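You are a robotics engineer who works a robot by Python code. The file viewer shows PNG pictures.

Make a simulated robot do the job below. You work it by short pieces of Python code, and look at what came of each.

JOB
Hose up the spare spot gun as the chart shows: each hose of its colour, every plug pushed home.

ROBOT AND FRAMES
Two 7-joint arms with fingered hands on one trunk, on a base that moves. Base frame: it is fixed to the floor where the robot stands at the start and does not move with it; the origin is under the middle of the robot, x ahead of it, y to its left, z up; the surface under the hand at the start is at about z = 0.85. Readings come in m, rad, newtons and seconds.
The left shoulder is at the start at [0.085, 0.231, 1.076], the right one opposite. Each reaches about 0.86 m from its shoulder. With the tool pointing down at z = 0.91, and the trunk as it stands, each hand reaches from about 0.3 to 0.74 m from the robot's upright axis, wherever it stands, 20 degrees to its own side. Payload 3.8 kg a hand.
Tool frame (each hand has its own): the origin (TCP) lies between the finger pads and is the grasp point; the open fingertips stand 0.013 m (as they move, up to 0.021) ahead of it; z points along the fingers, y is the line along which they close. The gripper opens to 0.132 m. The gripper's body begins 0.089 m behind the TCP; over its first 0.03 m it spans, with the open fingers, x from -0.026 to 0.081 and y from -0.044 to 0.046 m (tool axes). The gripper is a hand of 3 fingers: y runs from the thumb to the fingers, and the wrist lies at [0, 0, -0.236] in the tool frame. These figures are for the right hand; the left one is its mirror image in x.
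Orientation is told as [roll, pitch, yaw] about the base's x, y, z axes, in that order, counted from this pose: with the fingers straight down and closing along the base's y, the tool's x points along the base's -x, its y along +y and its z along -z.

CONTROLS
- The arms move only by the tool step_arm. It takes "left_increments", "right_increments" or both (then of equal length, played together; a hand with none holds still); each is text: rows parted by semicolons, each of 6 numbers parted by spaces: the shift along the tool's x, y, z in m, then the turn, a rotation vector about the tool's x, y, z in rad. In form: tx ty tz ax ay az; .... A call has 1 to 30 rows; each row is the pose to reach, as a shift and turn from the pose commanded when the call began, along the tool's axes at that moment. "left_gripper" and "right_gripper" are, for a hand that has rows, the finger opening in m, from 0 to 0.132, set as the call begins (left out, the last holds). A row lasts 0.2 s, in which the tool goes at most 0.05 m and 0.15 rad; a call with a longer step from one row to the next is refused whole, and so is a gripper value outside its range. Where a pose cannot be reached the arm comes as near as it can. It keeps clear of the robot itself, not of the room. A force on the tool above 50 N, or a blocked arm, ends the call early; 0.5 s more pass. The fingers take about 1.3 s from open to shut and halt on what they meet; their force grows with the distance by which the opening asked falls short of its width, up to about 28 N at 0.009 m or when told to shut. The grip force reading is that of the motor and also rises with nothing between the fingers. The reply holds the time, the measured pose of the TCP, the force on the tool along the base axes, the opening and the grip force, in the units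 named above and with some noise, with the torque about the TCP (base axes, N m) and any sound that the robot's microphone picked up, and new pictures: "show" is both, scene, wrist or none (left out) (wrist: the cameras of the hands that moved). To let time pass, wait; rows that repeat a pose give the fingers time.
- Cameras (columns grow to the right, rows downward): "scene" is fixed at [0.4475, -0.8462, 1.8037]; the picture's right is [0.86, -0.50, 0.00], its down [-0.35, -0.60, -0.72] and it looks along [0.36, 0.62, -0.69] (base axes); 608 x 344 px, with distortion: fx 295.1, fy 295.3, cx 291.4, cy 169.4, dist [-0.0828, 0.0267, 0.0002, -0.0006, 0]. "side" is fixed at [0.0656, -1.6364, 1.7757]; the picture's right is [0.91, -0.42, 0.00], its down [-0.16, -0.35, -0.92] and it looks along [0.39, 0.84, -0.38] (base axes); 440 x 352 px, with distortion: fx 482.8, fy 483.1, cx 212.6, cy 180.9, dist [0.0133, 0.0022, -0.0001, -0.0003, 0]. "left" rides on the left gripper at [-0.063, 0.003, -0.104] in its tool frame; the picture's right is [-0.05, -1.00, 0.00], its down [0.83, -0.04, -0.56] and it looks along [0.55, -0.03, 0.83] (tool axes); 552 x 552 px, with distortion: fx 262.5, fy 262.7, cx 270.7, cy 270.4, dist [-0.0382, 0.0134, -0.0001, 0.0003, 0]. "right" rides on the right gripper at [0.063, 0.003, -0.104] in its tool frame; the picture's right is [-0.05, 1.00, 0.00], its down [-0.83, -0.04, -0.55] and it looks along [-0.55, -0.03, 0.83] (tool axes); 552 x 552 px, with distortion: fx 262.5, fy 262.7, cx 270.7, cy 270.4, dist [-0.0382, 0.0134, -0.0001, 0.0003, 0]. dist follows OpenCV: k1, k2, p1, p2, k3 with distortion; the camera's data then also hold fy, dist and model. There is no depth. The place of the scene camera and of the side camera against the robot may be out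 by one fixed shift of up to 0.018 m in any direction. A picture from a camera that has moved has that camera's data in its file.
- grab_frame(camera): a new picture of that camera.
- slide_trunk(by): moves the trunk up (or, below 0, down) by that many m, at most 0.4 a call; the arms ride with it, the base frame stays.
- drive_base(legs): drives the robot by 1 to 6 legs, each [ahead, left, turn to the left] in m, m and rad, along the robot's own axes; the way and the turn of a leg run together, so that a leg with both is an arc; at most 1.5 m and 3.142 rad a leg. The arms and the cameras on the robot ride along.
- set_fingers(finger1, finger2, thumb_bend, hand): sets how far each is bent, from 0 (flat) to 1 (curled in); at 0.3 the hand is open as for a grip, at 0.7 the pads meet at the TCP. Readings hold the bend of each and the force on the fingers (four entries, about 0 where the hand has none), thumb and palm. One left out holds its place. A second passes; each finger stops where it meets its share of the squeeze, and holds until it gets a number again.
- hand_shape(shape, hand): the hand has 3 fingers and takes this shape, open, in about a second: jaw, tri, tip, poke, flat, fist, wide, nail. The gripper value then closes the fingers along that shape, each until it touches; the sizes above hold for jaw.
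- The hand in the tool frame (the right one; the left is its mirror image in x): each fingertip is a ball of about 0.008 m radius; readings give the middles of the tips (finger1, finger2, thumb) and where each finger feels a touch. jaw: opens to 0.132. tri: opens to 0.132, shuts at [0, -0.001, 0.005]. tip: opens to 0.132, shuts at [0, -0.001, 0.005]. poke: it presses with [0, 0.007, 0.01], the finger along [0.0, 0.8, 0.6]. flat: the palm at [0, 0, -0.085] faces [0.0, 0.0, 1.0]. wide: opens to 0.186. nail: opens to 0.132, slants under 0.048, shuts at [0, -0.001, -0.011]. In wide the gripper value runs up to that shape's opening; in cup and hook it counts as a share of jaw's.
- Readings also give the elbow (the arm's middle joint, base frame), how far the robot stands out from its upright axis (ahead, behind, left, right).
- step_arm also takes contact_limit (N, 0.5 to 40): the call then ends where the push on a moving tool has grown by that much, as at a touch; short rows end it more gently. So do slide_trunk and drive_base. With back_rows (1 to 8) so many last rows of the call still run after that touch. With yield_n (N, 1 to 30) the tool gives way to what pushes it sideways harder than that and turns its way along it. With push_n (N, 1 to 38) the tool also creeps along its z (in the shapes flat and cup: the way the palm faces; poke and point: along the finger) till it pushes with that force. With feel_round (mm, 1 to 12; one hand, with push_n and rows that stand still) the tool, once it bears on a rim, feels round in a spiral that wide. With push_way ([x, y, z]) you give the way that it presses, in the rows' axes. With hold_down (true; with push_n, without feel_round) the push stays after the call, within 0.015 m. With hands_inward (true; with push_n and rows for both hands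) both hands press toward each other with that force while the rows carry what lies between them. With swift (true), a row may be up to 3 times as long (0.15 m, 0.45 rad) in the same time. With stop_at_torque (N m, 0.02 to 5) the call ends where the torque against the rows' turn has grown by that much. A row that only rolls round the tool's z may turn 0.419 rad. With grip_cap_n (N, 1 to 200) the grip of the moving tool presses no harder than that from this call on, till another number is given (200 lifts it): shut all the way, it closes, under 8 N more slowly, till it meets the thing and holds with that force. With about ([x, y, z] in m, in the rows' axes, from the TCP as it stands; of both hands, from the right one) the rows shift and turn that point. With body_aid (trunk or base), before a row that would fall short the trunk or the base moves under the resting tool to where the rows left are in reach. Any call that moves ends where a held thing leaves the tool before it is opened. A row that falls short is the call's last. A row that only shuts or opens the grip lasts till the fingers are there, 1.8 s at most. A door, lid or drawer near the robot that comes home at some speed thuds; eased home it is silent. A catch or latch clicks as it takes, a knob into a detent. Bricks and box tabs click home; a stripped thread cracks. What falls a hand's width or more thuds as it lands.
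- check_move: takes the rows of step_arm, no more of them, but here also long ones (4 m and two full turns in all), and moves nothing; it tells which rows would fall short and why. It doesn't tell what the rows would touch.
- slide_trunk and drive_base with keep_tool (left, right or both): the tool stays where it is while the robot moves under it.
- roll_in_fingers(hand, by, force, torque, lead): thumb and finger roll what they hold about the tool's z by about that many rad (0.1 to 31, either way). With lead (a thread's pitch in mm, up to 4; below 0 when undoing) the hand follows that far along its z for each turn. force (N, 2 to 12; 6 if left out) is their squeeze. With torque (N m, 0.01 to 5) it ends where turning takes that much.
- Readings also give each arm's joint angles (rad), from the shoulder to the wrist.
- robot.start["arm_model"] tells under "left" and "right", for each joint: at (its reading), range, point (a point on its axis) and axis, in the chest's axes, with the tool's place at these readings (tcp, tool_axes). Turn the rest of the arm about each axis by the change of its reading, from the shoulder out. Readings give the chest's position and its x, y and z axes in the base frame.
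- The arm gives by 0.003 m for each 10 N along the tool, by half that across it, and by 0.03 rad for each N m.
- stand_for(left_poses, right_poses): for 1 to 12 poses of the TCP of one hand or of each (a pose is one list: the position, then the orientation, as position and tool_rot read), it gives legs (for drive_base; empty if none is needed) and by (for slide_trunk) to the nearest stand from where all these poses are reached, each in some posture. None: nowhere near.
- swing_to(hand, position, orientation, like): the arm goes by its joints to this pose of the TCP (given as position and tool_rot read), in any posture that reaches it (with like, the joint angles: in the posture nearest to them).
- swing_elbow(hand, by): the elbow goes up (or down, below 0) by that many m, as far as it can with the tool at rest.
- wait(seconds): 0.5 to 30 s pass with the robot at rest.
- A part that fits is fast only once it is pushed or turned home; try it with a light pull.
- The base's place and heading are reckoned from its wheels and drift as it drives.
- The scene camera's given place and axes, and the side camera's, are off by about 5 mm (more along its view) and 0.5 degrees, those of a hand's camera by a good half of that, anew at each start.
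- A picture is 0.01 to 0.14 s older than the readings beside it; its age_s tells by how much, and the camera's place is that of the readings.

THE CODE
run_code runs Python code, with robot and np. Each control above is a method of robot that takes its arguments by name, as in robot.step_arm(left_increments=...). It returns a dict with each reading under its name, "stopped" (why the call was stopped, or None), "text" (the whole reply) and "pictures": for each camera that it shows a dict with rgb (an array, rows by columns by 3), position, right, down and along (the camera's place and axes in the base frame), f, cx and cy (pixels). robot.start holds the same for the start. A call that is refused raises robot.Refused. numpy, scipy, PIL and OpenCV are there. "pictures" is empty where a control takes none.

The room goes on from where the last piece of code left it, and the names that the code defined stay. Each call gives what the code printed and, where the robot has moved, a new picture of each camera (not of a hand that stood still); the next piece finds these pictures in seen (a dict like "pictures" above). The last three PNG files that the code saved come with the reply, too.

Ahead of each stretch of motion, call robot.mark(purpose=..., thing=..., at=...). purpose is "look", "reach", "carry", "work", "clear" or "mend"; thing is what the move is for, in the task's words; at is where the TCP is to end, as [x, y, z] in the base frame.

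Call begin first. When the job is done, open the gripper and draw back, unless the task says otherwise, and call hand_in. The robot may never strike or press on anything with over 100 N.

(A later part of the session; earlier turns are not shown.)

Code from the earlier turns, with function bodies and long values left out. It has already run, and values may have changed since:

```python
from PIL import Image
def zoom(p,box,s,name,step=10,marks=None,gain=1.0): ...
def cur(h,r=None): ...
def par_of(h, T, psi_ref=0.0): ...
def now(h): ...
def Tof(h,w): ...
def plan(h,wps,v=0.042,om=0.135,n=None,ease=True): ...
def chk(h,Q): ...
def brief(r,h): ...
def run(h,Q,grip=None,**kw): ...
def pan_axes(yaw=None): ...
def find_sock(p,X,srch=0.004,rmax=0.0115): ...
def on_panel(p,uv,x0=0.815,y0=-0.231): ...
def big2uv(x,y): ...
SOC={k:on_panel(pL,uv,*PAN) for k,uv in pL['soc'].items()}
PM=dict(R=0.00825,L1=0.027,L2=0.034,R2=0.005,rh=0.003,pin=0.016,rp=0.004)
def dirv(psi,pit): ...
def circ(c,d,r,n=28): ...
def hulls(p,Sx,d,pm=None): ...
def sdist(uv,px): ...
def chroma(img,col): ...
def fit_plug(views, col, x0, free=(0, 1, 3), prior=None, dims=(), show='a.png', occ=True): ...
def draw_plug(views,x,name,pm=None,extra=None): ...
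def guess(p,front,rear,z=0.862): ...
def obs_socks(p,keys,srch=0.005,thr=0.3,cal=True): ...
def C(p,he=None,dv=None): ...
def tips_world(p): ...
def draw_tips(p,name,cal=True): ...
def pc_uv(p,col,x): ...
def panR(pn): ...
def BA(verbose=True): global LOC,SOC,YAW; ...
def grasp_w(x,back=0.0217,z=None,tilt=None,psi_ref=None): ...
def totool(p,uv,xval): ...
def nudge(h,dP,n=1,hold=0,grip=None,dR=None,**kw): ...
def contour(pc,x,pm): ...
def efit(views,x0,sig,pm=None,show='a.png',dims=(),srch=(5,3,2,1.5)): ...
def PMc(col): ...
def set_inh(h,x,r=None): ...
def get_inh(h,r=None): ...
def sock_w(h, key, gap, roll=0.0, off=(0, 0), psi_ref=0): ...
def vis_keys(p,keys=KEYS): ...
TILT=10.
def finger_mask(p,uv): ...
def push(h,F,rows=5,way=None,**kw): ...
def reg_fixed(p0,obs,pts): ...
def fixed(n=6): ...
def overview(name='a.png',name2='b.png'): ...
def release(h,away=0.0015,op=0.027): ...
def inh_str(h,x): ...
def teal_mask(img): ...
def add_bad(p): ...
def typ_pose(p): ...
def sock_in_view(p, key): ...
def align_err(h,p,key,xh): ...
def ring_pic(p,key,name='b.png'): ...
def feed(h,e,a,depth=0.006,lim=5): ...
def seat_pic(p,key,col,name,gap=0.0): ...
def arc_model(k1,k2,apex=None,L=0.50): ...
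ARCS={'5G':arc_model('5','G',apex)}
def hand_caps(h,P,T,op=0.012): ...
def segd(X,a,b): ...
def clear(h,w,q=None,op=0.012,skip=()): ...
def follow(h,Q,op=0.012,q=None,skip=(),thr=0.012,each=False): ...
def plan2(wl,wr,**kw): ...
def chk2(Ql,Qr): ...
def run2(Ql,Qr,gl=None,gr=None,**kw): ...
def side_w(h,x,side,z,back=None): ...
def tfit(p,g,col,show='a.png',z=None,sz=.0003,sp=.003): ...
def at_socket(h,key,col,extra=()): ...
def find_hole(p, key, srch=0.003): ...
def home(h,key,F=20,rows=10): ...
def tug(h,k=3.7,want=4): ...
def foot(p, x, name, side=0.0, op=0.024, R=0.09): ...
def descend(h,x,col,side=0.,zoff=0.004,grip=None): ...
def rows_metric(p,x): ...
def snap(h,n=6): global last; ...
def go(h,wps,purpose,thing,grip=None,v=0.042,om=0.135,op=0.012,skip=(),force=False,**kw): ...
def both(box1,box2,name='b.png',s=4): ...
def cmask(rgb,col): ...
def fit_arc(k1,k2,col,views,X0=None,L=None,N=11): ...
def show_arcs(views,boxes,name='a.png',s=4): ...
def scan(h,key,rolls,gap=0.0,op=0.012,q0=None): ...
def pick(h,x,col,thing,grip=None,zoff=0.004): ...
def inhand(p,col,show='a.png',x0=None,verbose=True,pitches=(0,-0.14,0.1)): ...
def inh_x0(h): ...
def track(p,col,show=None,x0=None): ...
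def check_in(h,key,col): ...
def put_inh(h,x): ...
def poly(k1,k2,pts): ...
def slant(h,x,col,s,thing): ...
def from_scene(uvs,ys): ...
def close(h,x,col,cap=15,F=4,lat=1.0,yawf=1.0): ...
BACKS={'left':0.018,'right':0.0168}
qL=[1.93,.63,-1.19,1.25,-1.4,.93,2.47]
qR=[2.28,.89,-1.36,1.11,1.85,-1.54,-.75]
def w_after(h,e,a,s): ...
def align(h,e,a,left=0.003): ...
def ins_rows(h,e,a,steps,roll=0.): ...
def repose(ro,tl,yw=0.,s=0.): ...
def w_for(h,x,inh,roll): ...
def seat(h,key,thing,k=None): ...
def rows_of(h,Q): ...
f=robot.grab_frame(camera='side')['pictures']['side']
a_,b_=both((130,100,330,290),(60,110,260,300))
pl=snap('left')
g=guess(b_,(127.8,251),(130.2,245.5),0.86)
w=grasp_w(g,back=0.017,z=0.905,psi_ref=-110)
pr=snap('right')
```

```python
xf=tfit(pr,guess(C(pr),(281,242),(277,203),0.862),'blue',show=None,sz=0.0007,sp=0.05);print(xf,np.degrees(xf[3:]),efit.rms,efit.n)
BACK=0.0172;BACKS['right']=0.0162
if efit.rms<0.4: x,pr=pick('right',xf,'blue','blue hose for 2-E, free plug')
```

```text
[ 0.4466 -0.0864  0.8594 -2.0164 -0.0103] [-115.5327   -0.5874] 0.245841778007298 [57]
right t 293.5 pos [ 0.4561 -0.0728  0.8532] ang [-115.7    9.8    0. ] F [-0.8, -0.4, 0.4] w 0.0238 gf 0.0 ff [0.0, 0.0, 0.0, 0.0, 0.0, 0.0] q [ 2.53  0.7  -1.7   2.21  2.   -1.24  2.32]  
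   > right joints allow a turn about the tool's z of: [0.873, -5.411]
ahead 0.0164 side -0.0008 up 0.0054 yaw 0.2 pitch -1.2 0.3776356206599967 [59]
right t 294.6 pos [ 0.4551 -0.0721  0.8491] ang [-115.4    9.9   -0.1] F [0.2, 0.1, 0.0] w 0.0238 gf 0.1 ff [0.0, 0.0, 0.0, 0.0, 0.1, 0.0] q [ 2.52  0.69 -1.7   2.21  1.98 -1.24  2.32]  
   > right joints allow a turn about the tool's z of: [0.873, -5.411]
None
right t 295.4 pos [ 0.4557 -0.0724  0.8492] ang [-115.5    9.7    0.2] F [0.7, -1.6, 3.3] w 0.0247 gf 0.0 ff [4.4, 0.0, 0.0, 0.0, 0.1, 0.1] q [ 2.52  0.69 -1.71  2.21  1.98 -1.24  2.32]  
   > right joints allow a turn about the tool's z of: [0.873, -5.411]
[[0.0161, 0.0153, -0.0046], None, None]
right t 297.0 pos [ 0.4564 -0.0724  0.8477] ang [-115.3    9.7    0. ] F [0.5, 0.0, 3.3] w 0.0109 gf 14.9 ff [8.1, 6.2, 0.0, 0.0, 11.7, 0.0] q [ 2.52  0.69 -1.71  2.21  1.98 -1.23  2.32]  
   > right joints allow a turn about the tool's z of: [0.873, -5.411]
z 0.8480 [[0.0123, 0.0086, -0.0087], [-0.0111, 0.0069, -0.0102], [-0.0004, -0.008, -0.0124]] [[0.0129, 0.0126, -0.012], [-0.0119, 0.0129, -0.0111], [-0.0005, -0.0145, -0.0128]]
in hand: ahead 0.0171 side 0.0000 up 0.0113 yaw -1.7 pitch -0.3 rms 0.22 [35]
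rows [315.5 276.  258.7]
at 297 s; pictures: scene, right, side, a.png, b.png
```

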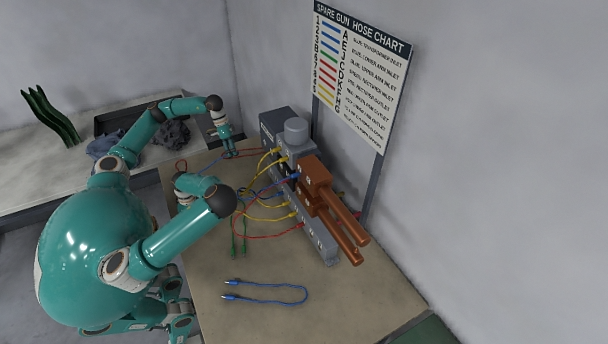

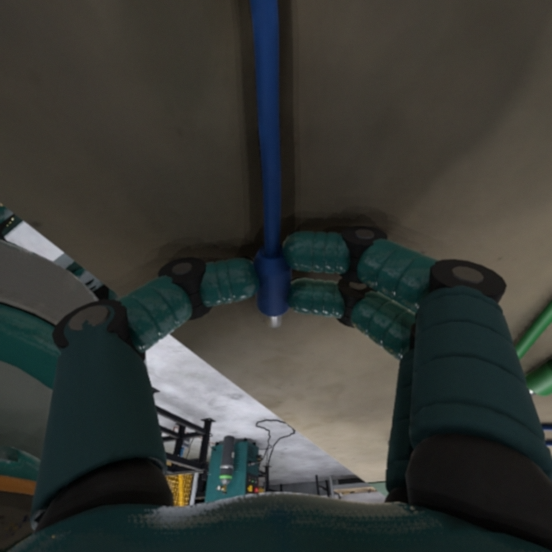

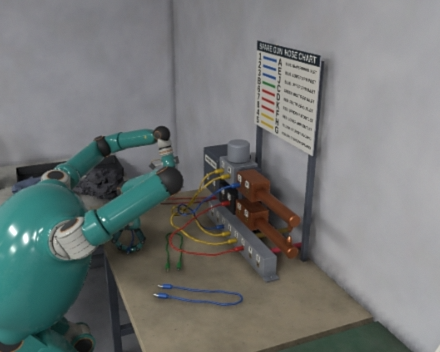

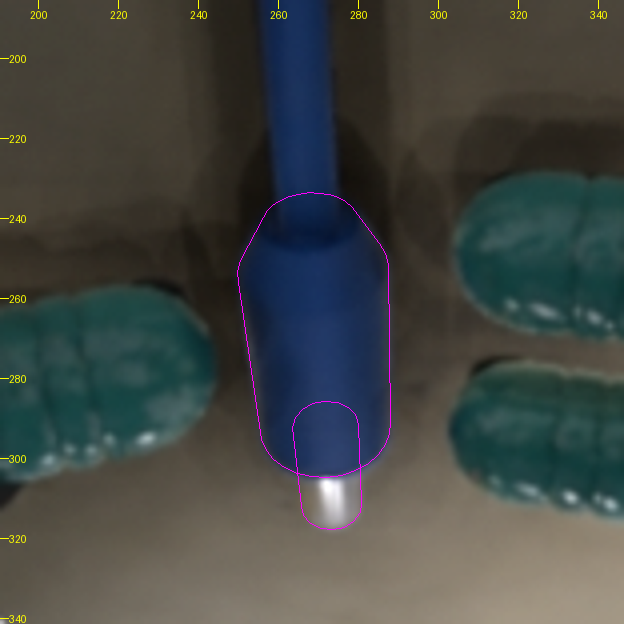

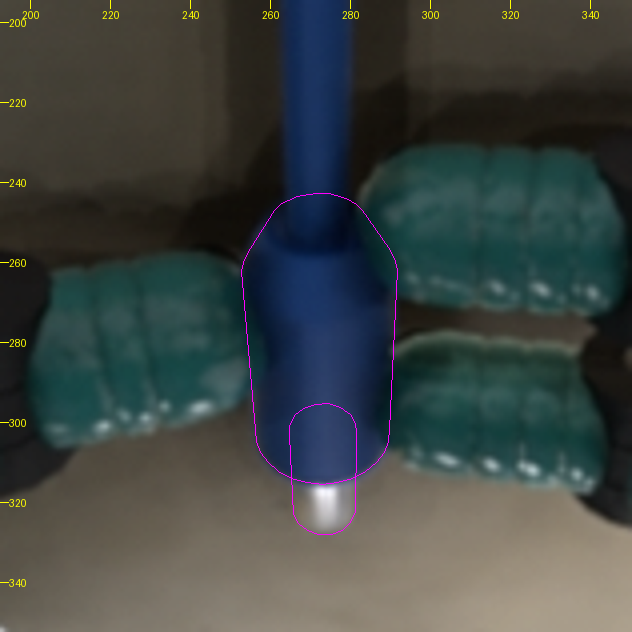

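```python
V=[a_,b_,C(pl)]
i3=from_scene([(268,198.5),(257,193),(249,188),(242,187),(237,192),(240,198),(250,198),(260,191),(275,183)],[-.10,-.10,-.085,-.07,-.085,-.12,-.15,-.19,-.225]);print(np.round(i3,3))
ARCS['3J']=fit_arc('3','J','blue',V,poly('3','J',i3),L=0.5,N=15)
for k,c in (('5G','yellow'),('4H','yellow'),('6D','red')): ARCS[k]=fit_arc(k[0],k[1],c,V,ARCS[k],L=0.5,N=15)
show_arcs(V[:2],[(215,135,315,255),(160,160,250,265)],'a.png');show_arcs(V[2:3],[(0,130,260,410)],'b.png')
scan('left','2',[-15,-25,-35],gap=0.026,q0=qL);scan('left','2',[-15,-25,-35],gap=0.0,q0=qL)
scan('right','E',[35,42,50],gap=0.026,q0=qR);scan('right','E',[35,42,50],gap=0.0,q0=qR)
```

```text
[[ 0.764 -0.1    0.881]
 [ 0.719 -0.1    0.94 ]
 [ 0.694 -0.085  0.969]
 [ 0.671 -0.07   0.973]
 [ 0.644 -0.085  0.973]
 [ 0.642 -0.12   0.975]
 [ 0.67  -0.15   0.988]
 [ 0.697 -0.19   1.05 ]
 [ 0.739 -0.225  1.1  ]]
3J len 0.490 [[0.8, -0.102, 0.886], [0.753, -0.108, 0.897], [0.719, -0.103, 0.931], [0.697, -0.084, 0.969], [0.652, -0.083, 0.978], [0.649, -0.129, 0.975], [0.673, -0.162, 1.004], [0.698, -0.181, 1.041], [0.723, -0.205, 1.076], [0.754, -0.228, 1.107]]
5G len 0.503 [[0.793, -0.222, 0.886], [0.744, -0.216, 0.887], [0.697, -0.201, 0.9], [0.654, -0.186, 0.921], [0.62, -0.16, 0.949], [0.606, -0.134, 0.988], [0.653, -0.129, 1.008], [0.693, -0.12, 1.033], [0.73, -0.106, 1.064], [0.763, -0.09, 1.096]]
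4H len 0.502 [[0.796, -0.162, 0.886], [0.749, -0.157, 0.899], [0.713, -0.141, 0.93], [0.699, -0.1, 0.956], [0.668, -0.069, 0.964], [0.625, -0.084, 0.98], [0.658, -0.118, 0.999], [0.687, -0.129, 1.036], [0.714, -0.136, 1.077], [0.755, -0.142, 1.108]]
6D len 0.511 [[0.789, -0.282, 0.886], [0.738, -0.28, 0.885], [0.689, -0.272, 0.886], [0.641, -0.257, 0.896], [0.596, -0.235, 0.905], [0.576, -0.193, 0.925], [0.612, -0.163, 0.945], [0.661, -0.153, 0.96], [0.705, -0.15, 0.985], [0.753, -0.152, 1.003]]
2 -15 [  0.792  -0.046   0.876  -9.74   12.434 -15.   ] e0.000 [ 2.11  0.78 -1.38  1.31 -1.42  1.23  2.42] {'3J': (0.018, 'mid'), 'p3': (0.015, 'mid')}
2 -25 [  0.791  -0.047   0.877 -10.162  13.663 -25.   ] e0.000 [ 2.03  0.86 -1.31  1.36 -1.36  1.11  2.37] {}
2 -35 [  0.791  -0.049   0.878 -10.891  15.114 -35.   ] e0.000 [ 1.94  0.92 -1.25  1.4  -1.26  0.99  2.29] {}
2 -15 [  0.817  -0.047   0.876  -9.74   12.434 -15.   ] e0.000 [ 2.12  0.72 -1.38  1.15 -1.4   1.25  2.32] {'3J': (0.017, 'mid'), 'p3': (0.013, 'mid'), 'panel': (0.0, 'tip')}
2 -25 [  0.817  -0.049   0.877 -10.162  13.663 -25.   ] e0.000 [ 2.04  0.79 -1.3   1.21 -1.33  1.14  2.28] {'p3': (0.018, 'mid'), 'panel': (0.0, 'tip')}
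2 -35 [  0.817  -0.051   0.878 -10.891  15.114 -35.   ] e0.000 [ 1.95  0.85 -1.24  1.24 -1.22  1.03  2.2 ] {'panel': (0.0, 'tip')}
E 35 [ 0.78  -0.235  1.002 -1.275 11.503 35.   ] e0.000 [ 1.86  1.27 -0.88  1.44  1.96 -1.38 -0.83] {'3J': (0.009, 'prox'), 'pJ': (0.016, 'prox')}
E 42 [ 0.78  -0.234  1.003 -1.062 11.844 42.   ] e0.000 [ 1.71  1.26 -0.7   1.44  1.97 -1.37 -0.85] {'3J': (0.013, 'prox')}
E 50 [ 0.781 -0.233  1.004 -0.703 12.341 50.   ] e0.000 [ 1.57  1.22 -0.52  1.44  2.   -1.34 -0.88] {'3J': (0.016, 'prox')}
E 35 [ 0.806 -0.237  1.002 -1.275 11.503 35.   ] e0.000 [ 1.9   1.21 -0.91  1.29  1.94 -1.41 -0.9 ] {'3J': (0.014, 'palm'), 'pJ': (0.01, 'prox'), 'panel': (-0.001, 'tip')}
E 42 [ 0.806 -0.236  1.003 -1.062 11.844 42.   ] e0.000 [ 1.77  1.19 -0.74  1.3   1.96 -1.39 -0.92] {'pJ': (0.016, 'prox'), 'panel': (-0.001, 'tip')}
E 50 [ 0.807 -0.234  1.004 -0.703 12.341 50.   ] e0.000 [ 1.64  1.17 -0.58  1.3   1.99 -1.37 -0.95] {'panel': (-0.001, 'tip')}
at 297 s; pictures: a.png, b.png
```

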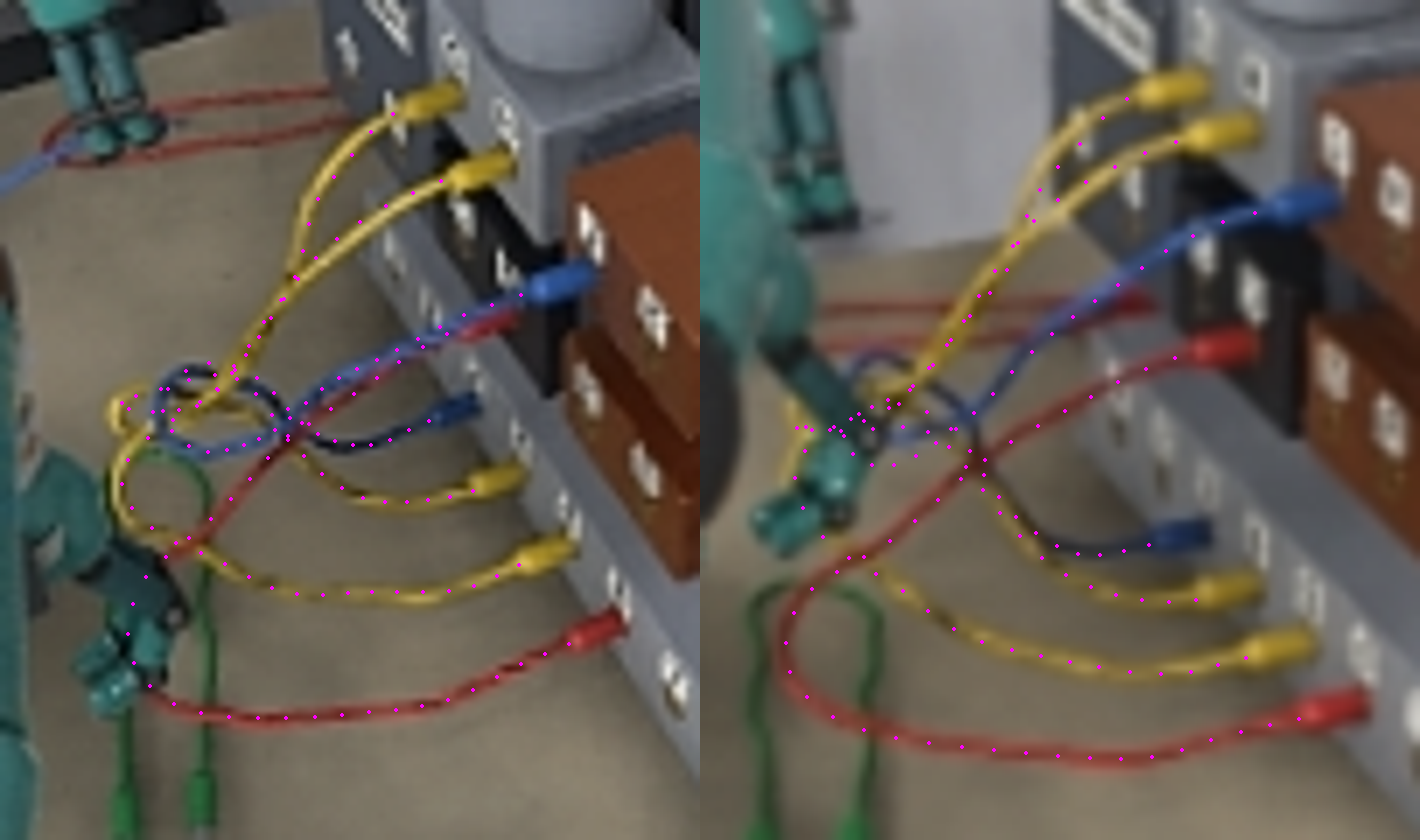

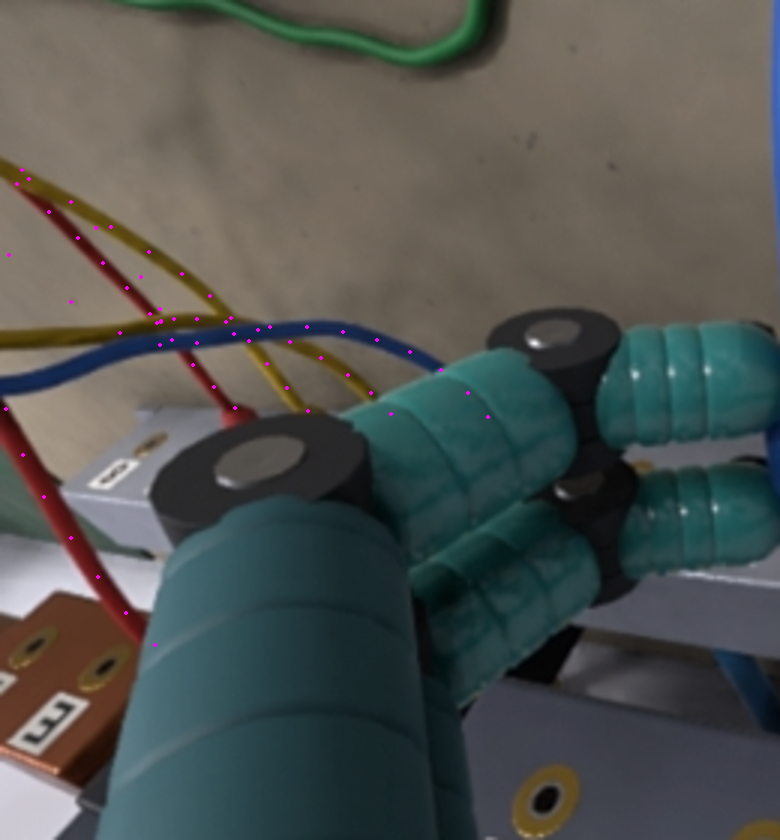

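```python
import inspect
print(BACK,BACKS,TILT,PM)
print(now('left'),now('right'))
```

```text
0.0172 {'left': 0.018, 'right': 0.0162} 10.0 {'R': 0.0079, 'L1': 0.0252, 'L2': 0.0313, 'R2': 0.0048, 'rh': 0.003, 'pin': 0.016, 'rp': 0.004}
[  0.7163   0.1141   0.9791 -21.9256  12.7837 -18.0218] [   0.4546   -0.0715    0.8476 -115.3364    9.683     0.    ]
at 297 s; pictures: none, as the robot has not moved
```

```python
a_,b_=overview('a.png','b.png')
for k,v in SOC.items(): print(k,v.round(3))
for k,X in ARCS.items(): print(k,X[::7].round(3).tolist())
show_arcs([a_,b_],[np.array((150,95,390,320)),np.array((100,125,310,350))],'c.png')
```

```text
1 [0.839 0.016 0.886]
2 [ 0.835 -0.044  0.886]
3 [ 0.832 -0.104  0.886]
4 [ 0.828 -0.164  0.886]
5 [ 0.825 -0.224  0.886]
6 [ 0.821 -0.284  0.886]
7 [ 0.818 -0.343  0.886]
8 [ 0.814 -0.403  0.886]
A [0.841 0.066 1.012]
B [ 0.837 -0.004  1.012]
C [ 0.832 -0.094  1.012]
D [ 0.828 -0.154  1.012]
E [ 0.823 -0.244  1.012]
F [ 0.82  -0.304  1.012]
G [ 0.832 -0.094  1.122]
H [ 0.828 -0.154  1.122]
J [ 0.823 -0.244  1.122]
K [ 0.82  -0.304  1.122]
5G [[0.793, -0.222, 0.886], [0.744, -0.216, 0.887], [0.697, -0.201, 0.9], [0.654, -0.186, 0.921], [0.62, -0.16, 0.949], [0.606, -0.134, 0.988], [0.653, -0.129, 1.008], [0.693, -0.12, 1.033], [0.73, -0.106, 1.064], [0.763, -0.09, 1.096]]
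6D [[0.789, -0.282, 0.886], [0.738, -0.28, 0.885], [0.689, -0.272, 0.886], [0.641, -0.257, 0.896], [0.596, -0.235, 0.905], [0.576, -0.193, 0.925], [0.612, -0.163, 0.945], [0.661, -0.153, 0.96], [0.705, -0.15, 0.985], [0.753, -0.152, 1.003]]
4H [[0.796, -0.162, 0.886], [0.749, -0.157, 0.899], [0.713, -0.141, 0.93], [0.699, -0.1, 0.956], [0.668, -0.069, 0.964], [0.625, -0.084, 0.98], [0.658, -0.118, 0.999], [0.687, -0.129, 1.036], [0.714, -0.136, 1.077], [0.755, -0.142, 1.108]]
3J [[0.8, -0.102, 0.886], [0.753, -0.108, 0.897], [0.719, -0.103, 0.931], [0.697, -0.084, 0.969], [0.652, -0.083, 0.978], [0.649, -0.129, 0.975], [0.673, -0.162, 1.004], [0.698, -0.181, 1.041], [0.723, -0.205, 1.076], [0.754, -0.228, 1.107]]
at 297 s; pictures: a.png, b.png, c.png
```

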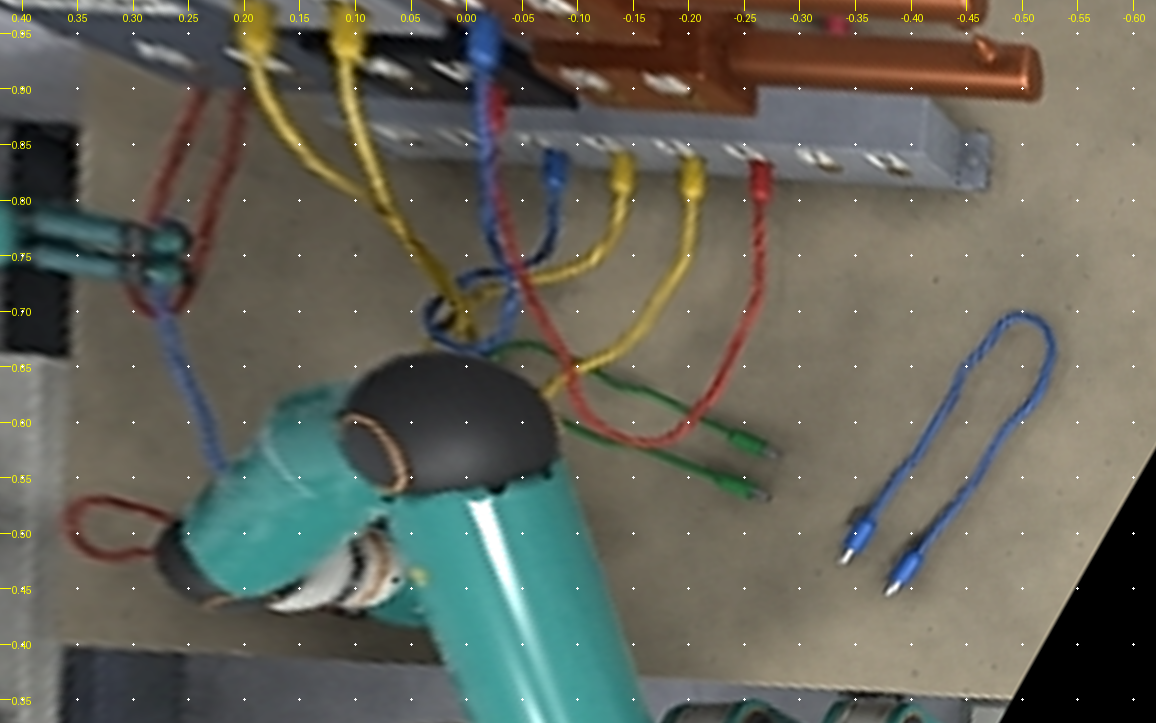

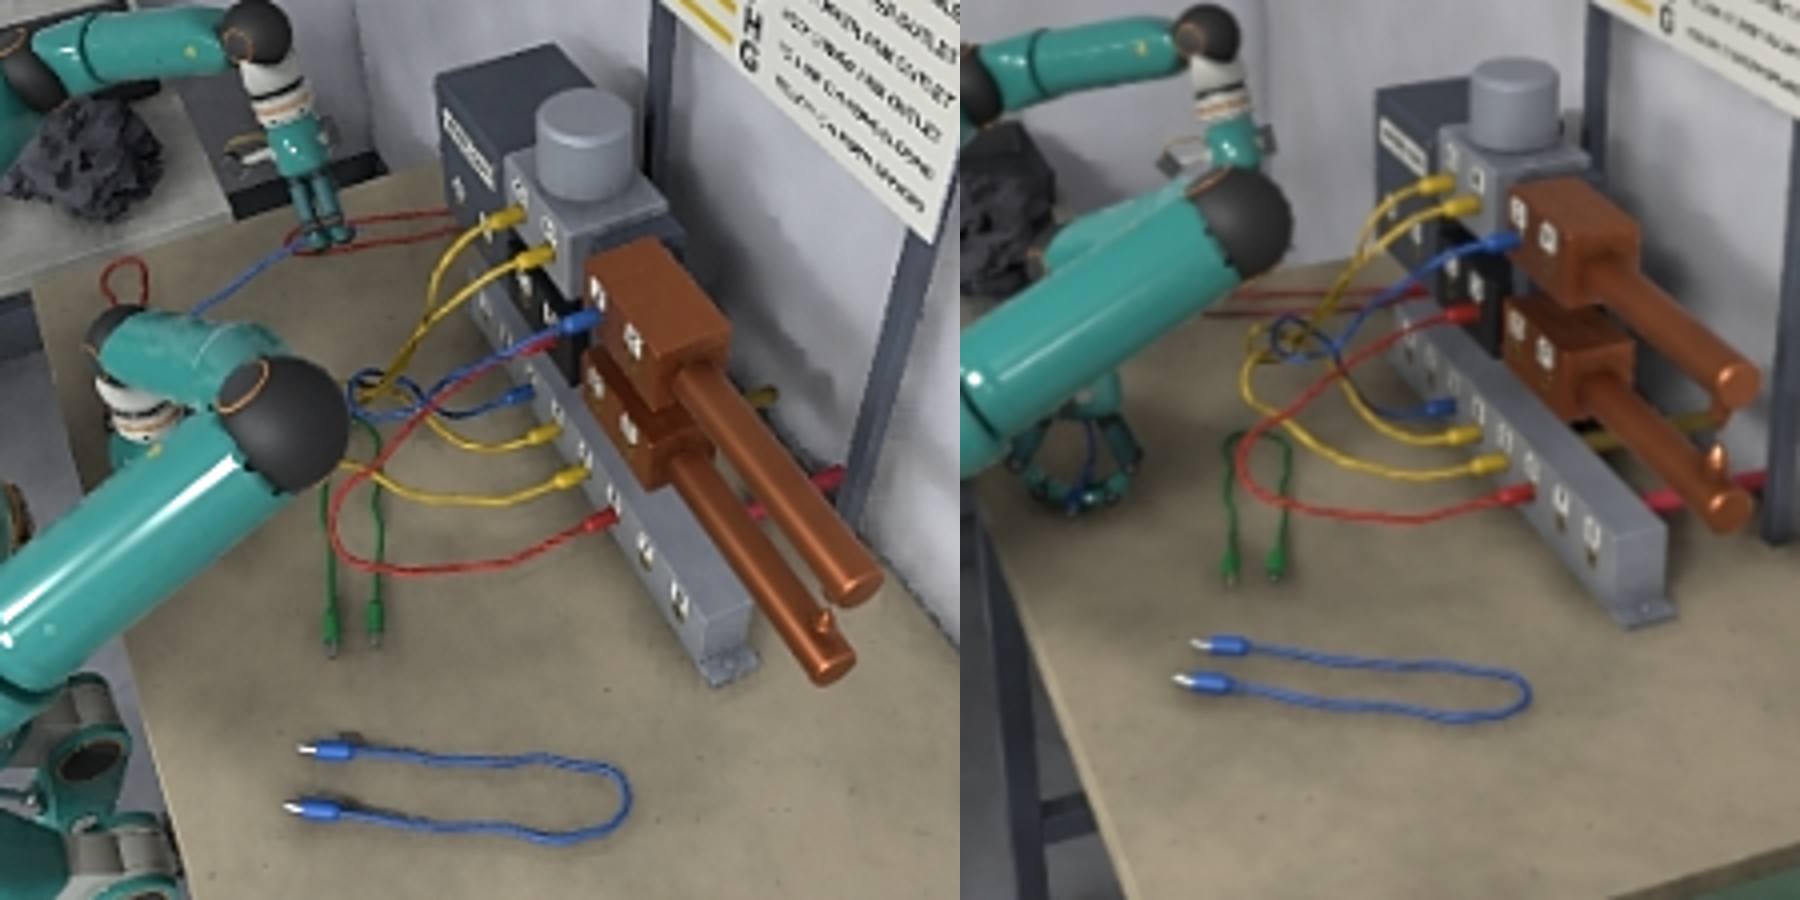

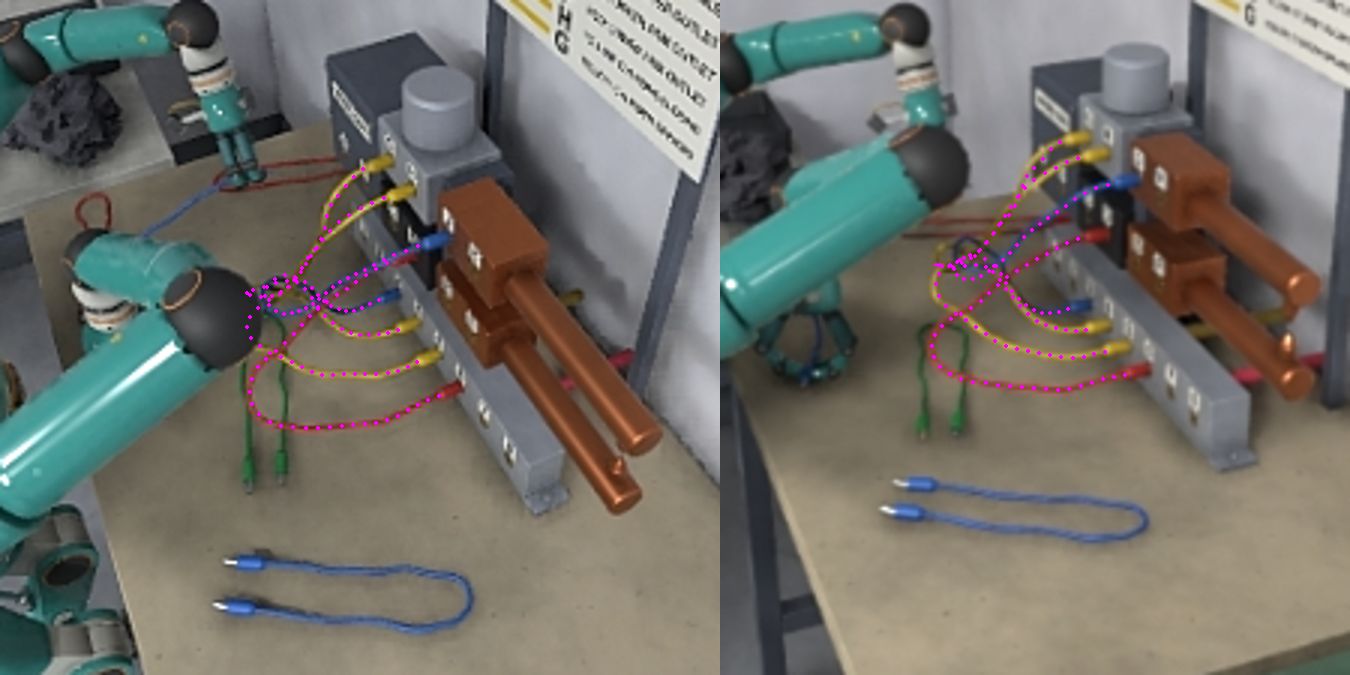

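```python
wE=sock_w('right','E',0.028,42);w2=sock_w('left','2',0.027,-28);print(wE.round(3),w2.round(3))
wr=[[0.456,-0.074,0.875,-114,10,0],[0.47,-0.12,0.97,-92,10,0],[0.50,-0.22,1.04,-55,10,5],[0.57,-0.30,1.055,-25,10,18]]
wl=[[0.72,0.09,1.02,-19,12,-19],[0.73,0.06,1.04,-12,11,-22]]
Ql,Qr=plan2(wl,wr);print(len(Ql),chk2(Ql,Qr))
ql=follow('left',Ql,thr=0.03);qr=follow('right',Qr,thr=0.03)
```

```text
[ 0.778 -0.234  1.003 -1.062 11.844 42.   ] [  0.79   -0.048   0.877 -10.343  14.069 -28.   ]
14 every row is in reach
left fingertips at the last pose, as now bent (base frame): [[0.714, 0.056, 1.054], [0.738, 0.053, 1.058], [0.731, 0.078, 1.047]]
right fingertips at the last pose, as now bent (base frame): [[0.561, -0.287, 1.067], [0.583, -0.297, 1.071], [0.561, -0.315, 1.062]]
closest: {} q [ 2.16  1.14 -1.07  1.49 -1.19  1.55  2.34] ik err 0.0000
closest: {} q [ 2.38  1.8  -1.19  2.19  2.06 -1.56 -0.09] ik err 0.0000
at 297 s; pictures: scene, side
```

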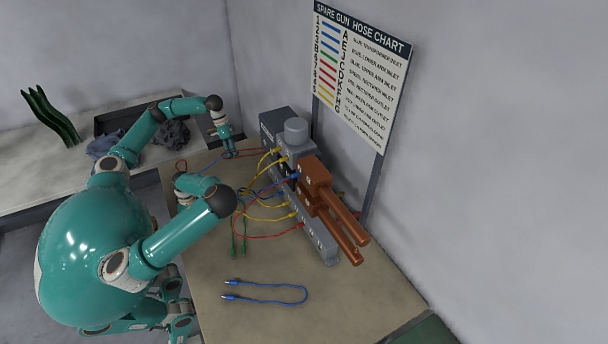

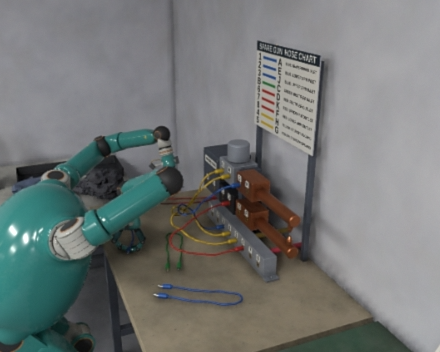

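```python
wl=[[0.72,0.075,1.01,-19,12,-19],[0.725,0.025,1.03,-12,11,-24]]
Ql,Qr=plan2(wl,wr,v=0.036);t=chk2(Ql,Qr);print(len(Ql),t[:30])
ql=follow('left',Ql,thr=0.03);qr=follow('right',Qr,thr=0.03)
if t.startswith('every'):
    robot.mark(purpose='carry',thing='blue hose to sockets 2 and E',at=[float(v) for v in wE[:3]])
    r=run2(Ql,Qr)
    a_,b_=both((150,95,390,320),(100,125,310,350))
    pl=snap('left');xl=inhand(pl,'blue',show='a.png');pr=snap('right');xr=inhand(pr,'blue',show='c.png')
```

```text
15 every row is in reach
left fin
closest: {} q [ 2.15  1.09 -1.08  1.52 -1.2   1.48  2.41] ik err 0.0000
closest: {} q [ 2.38  1.8  -1.19  2.19  2.06 -1.56 -0.09] ik err 0.0000
left t 300.4 pos [0.725  0.0255 1.0317] ang [-12.4  11.2 -24. ] F [0.4, -0.1, -0.5] w 0.0091 gf 15.0 ff [5.7, 7.4, 0.0, 0.0, 12.5, 0.0] q [ 2.14  1.09 -1.07  1.52 -1.2   1.49  2.4 ]  
   > left joints allow a turn about the tool's z of: [5.411, -0.698]
   > right joints allow a turn about the tool's z of: [2.967, -2.793]
right t 300.4 pos [ 0.5713 -0.3011  1.0526] ang [-24.8  10.1  17.8] F [0.4, -1.4, -1.0] w 0.0098 gf 14.7 ff [5.2, 6.1, 0.0, 0.0, 11.4, 0.0] q [ 2.34  1.8  -1.15  2.19  2.05 -1.56 -0.09]  
   > left joints allow a turn about the tool's z of: [5.411, -0.698]
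   > right joints allow a turn about the tool's z of: [2.967, -2.793]
in hand: ahead 0.0192 side 0.0030 up 0.0097 yaw 6.0 pitch 0.5 rms 0.22 [34]
in hand: ahead 0.0176 side -0.0011 up 0.0111 yaw -3.6 pitch 3.1 rms 0.19 [37]
at 301 s; pictures: scene, right, left, side, b.png, a.png, c.png
```

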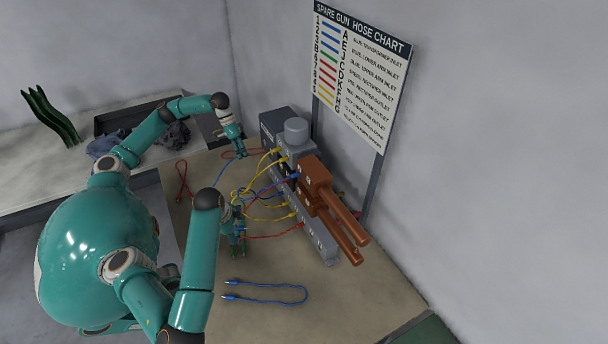

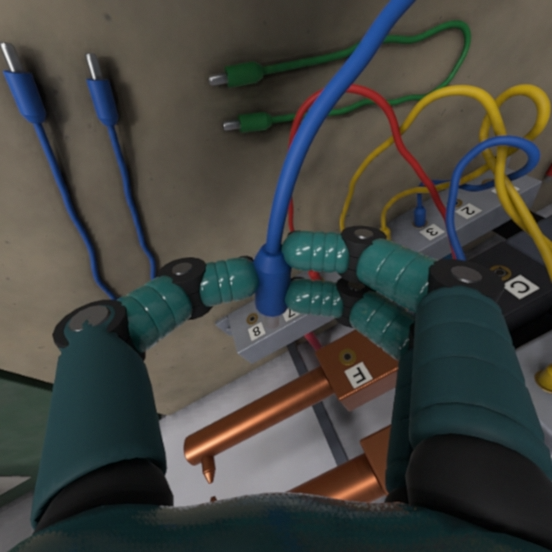

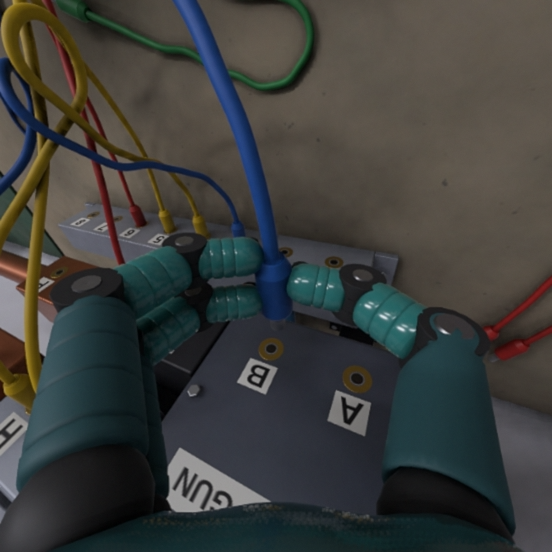

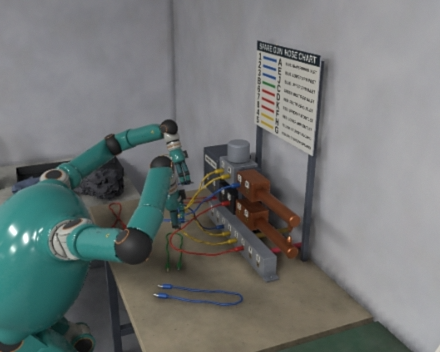

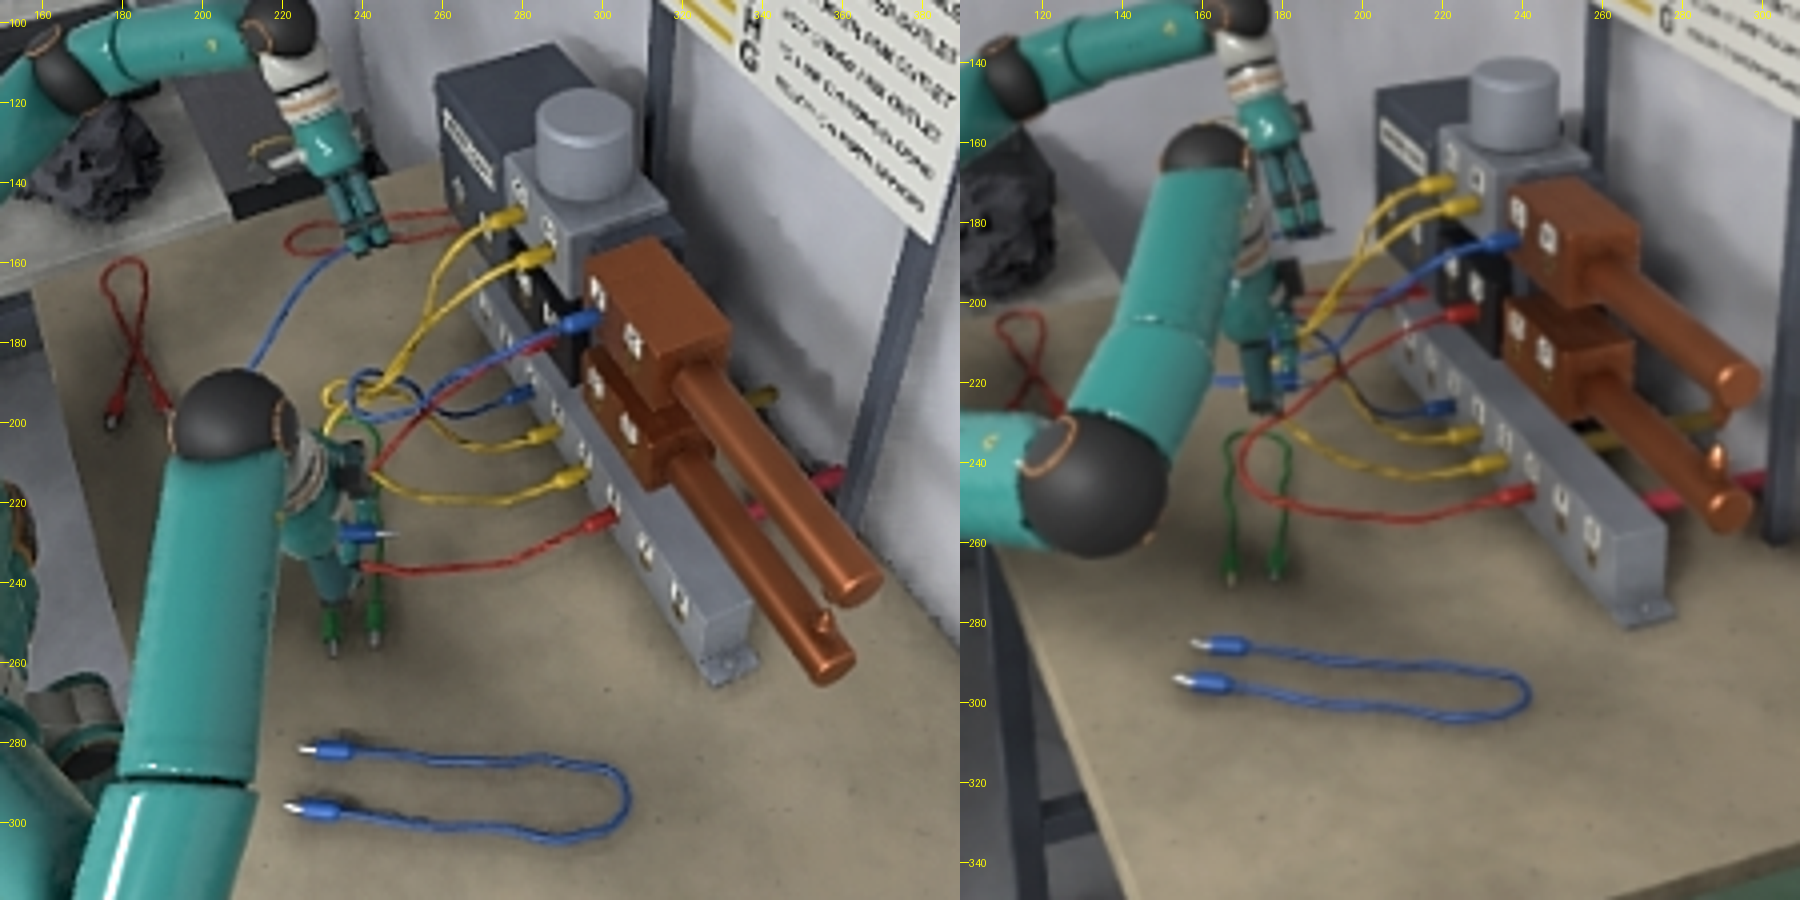

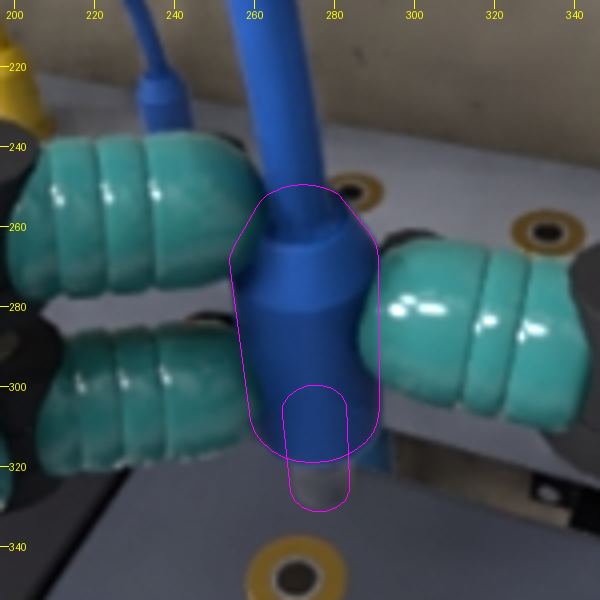

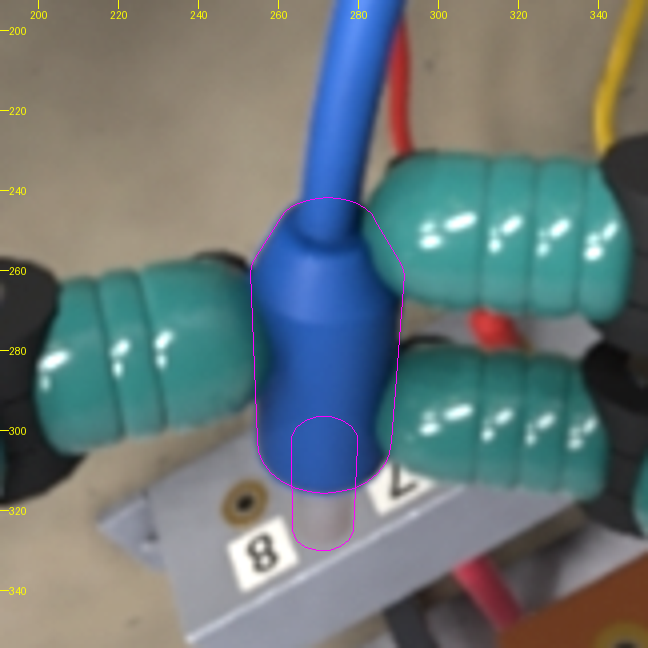

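```python
wE=sock_w('right','E',0.028,42);w2=sock_w('left','2',0.027,-28);print(wE.round(3),w2.round(3))
wr=[[0.66,-0.305,1.04,-11,10,32],[0.745,-0.265,1.012,-2,wE[4],41],wE]
wl=[[0.74,0.012,0.985,-11,12,-26],[0.772,-0.03,0.905,-10,w2[4],-28],w2]
Ql,Qr=plan2(wl,wr,v=0.03);t=chk2(Ql,Qr);print(len(Ql),t[:30])
ql=follow('left',Ql,thr=0.03);qr=follow('right',Qr,thr=0.03)
```

```text
[ 0.777 -0.234  1.004  1.448 10.157 42.   ] [  0.788  -0.047   0.878 -10.123  12.666 -28.   ]
9 every row is in reach
left fin
closest: {'3J': (0.029, 'mid', 8), 'p3': (0.026, 'mid', 8), 'panel': (0.029, 'tip', 8)} q [ 1.94  0.85 -1.17  1.36 -1.39  1.16  2.35] ik err 0.0002
closest: {'3J': (0.01, 'prox', 7), 'pJ': (0.02, 'prox', 8), 'panel': (0.026, 'wrist', 8)} q [ 2.06  1.36 -1.28  1.39  2.31 -1.22 -1.07] ik err 0.0000
at 301 s; pictures: scene, side
```

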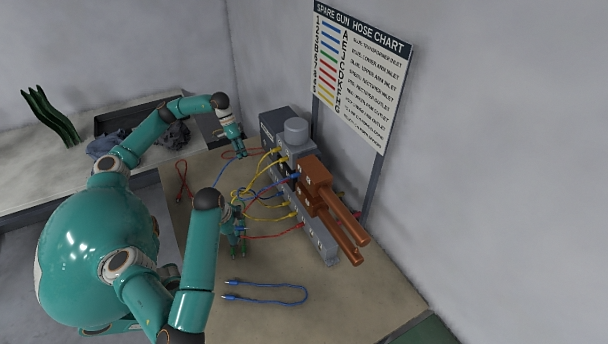

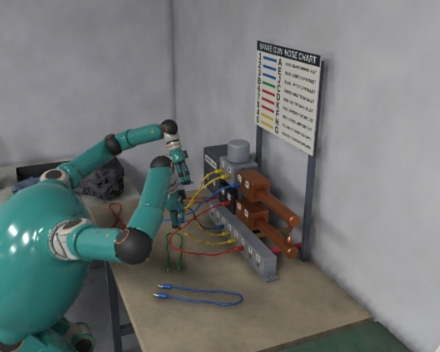

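```python
robot.mark(purpose='carry',thing='blue hose to sockets 2 and E',at=[float(v) for v in wE[:3]])
r=run2(Ql,Qr)
a_,b_=both((150,95,390,320),(100,125,310,350),name='c.png')
p,e,a=at_socket('right','E','blue')
```

```text
left t 302.8 pos [ 0.7856 -0.0458  0.8794] ang [-10.   12.7 -27.9] F [0.1, -0.2, -0.5] w 0.0091 gf 15.4 ff [5.7, 7.3, 0.0, 0.1, 12.6, 0.0] q [ 1.94  0.86 -1.16  1.38 -1.4   1.17  2.37]  
   > left joints allow a turn about the tool's z of: [5.236, -0.698]
   > right joints allow a turn about the tool's z of: [4.363, -2.094]
right t 302.8 pos [ 0.7769 -0.2356  1.0054] ang [ 1.3 10.1 42.5] F [-0.7, -0.4, 0.3] w 0.0098 gf 14.7 ff [5.4, 6.0, 0.0, 0.0, 11.6, 0.1] q [ 2.08  1.37 -1.3   1.4   2.33 -1.21 -1.06]  
   > left joints allow a turn about the tool's z of: [5.236, -0.698]
   > right joints allow a turn about the tool's z of: [4.363, -2.094]
in hand: ahead 0.0162 side -0.0011 up 0.0123 yaw -3.6 pitch 2.6 rms 0.14 [36]
1 [-0.9 -0.9] 0.08  | 2 [-0.8 -0.8] 0.12 x | A [-1.8 -0.9] 0.42 x | B [-1.3 -0.7] 0.09  | 
hole [268.7 337.1] 0.06 vs [269.3 337.2]
err [ 0.0145  0.0011 -0.0024] [-0.0925  0.4443]
at 303 s; pictures: scene, right, left, side, c.png, a.png, b.png
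```

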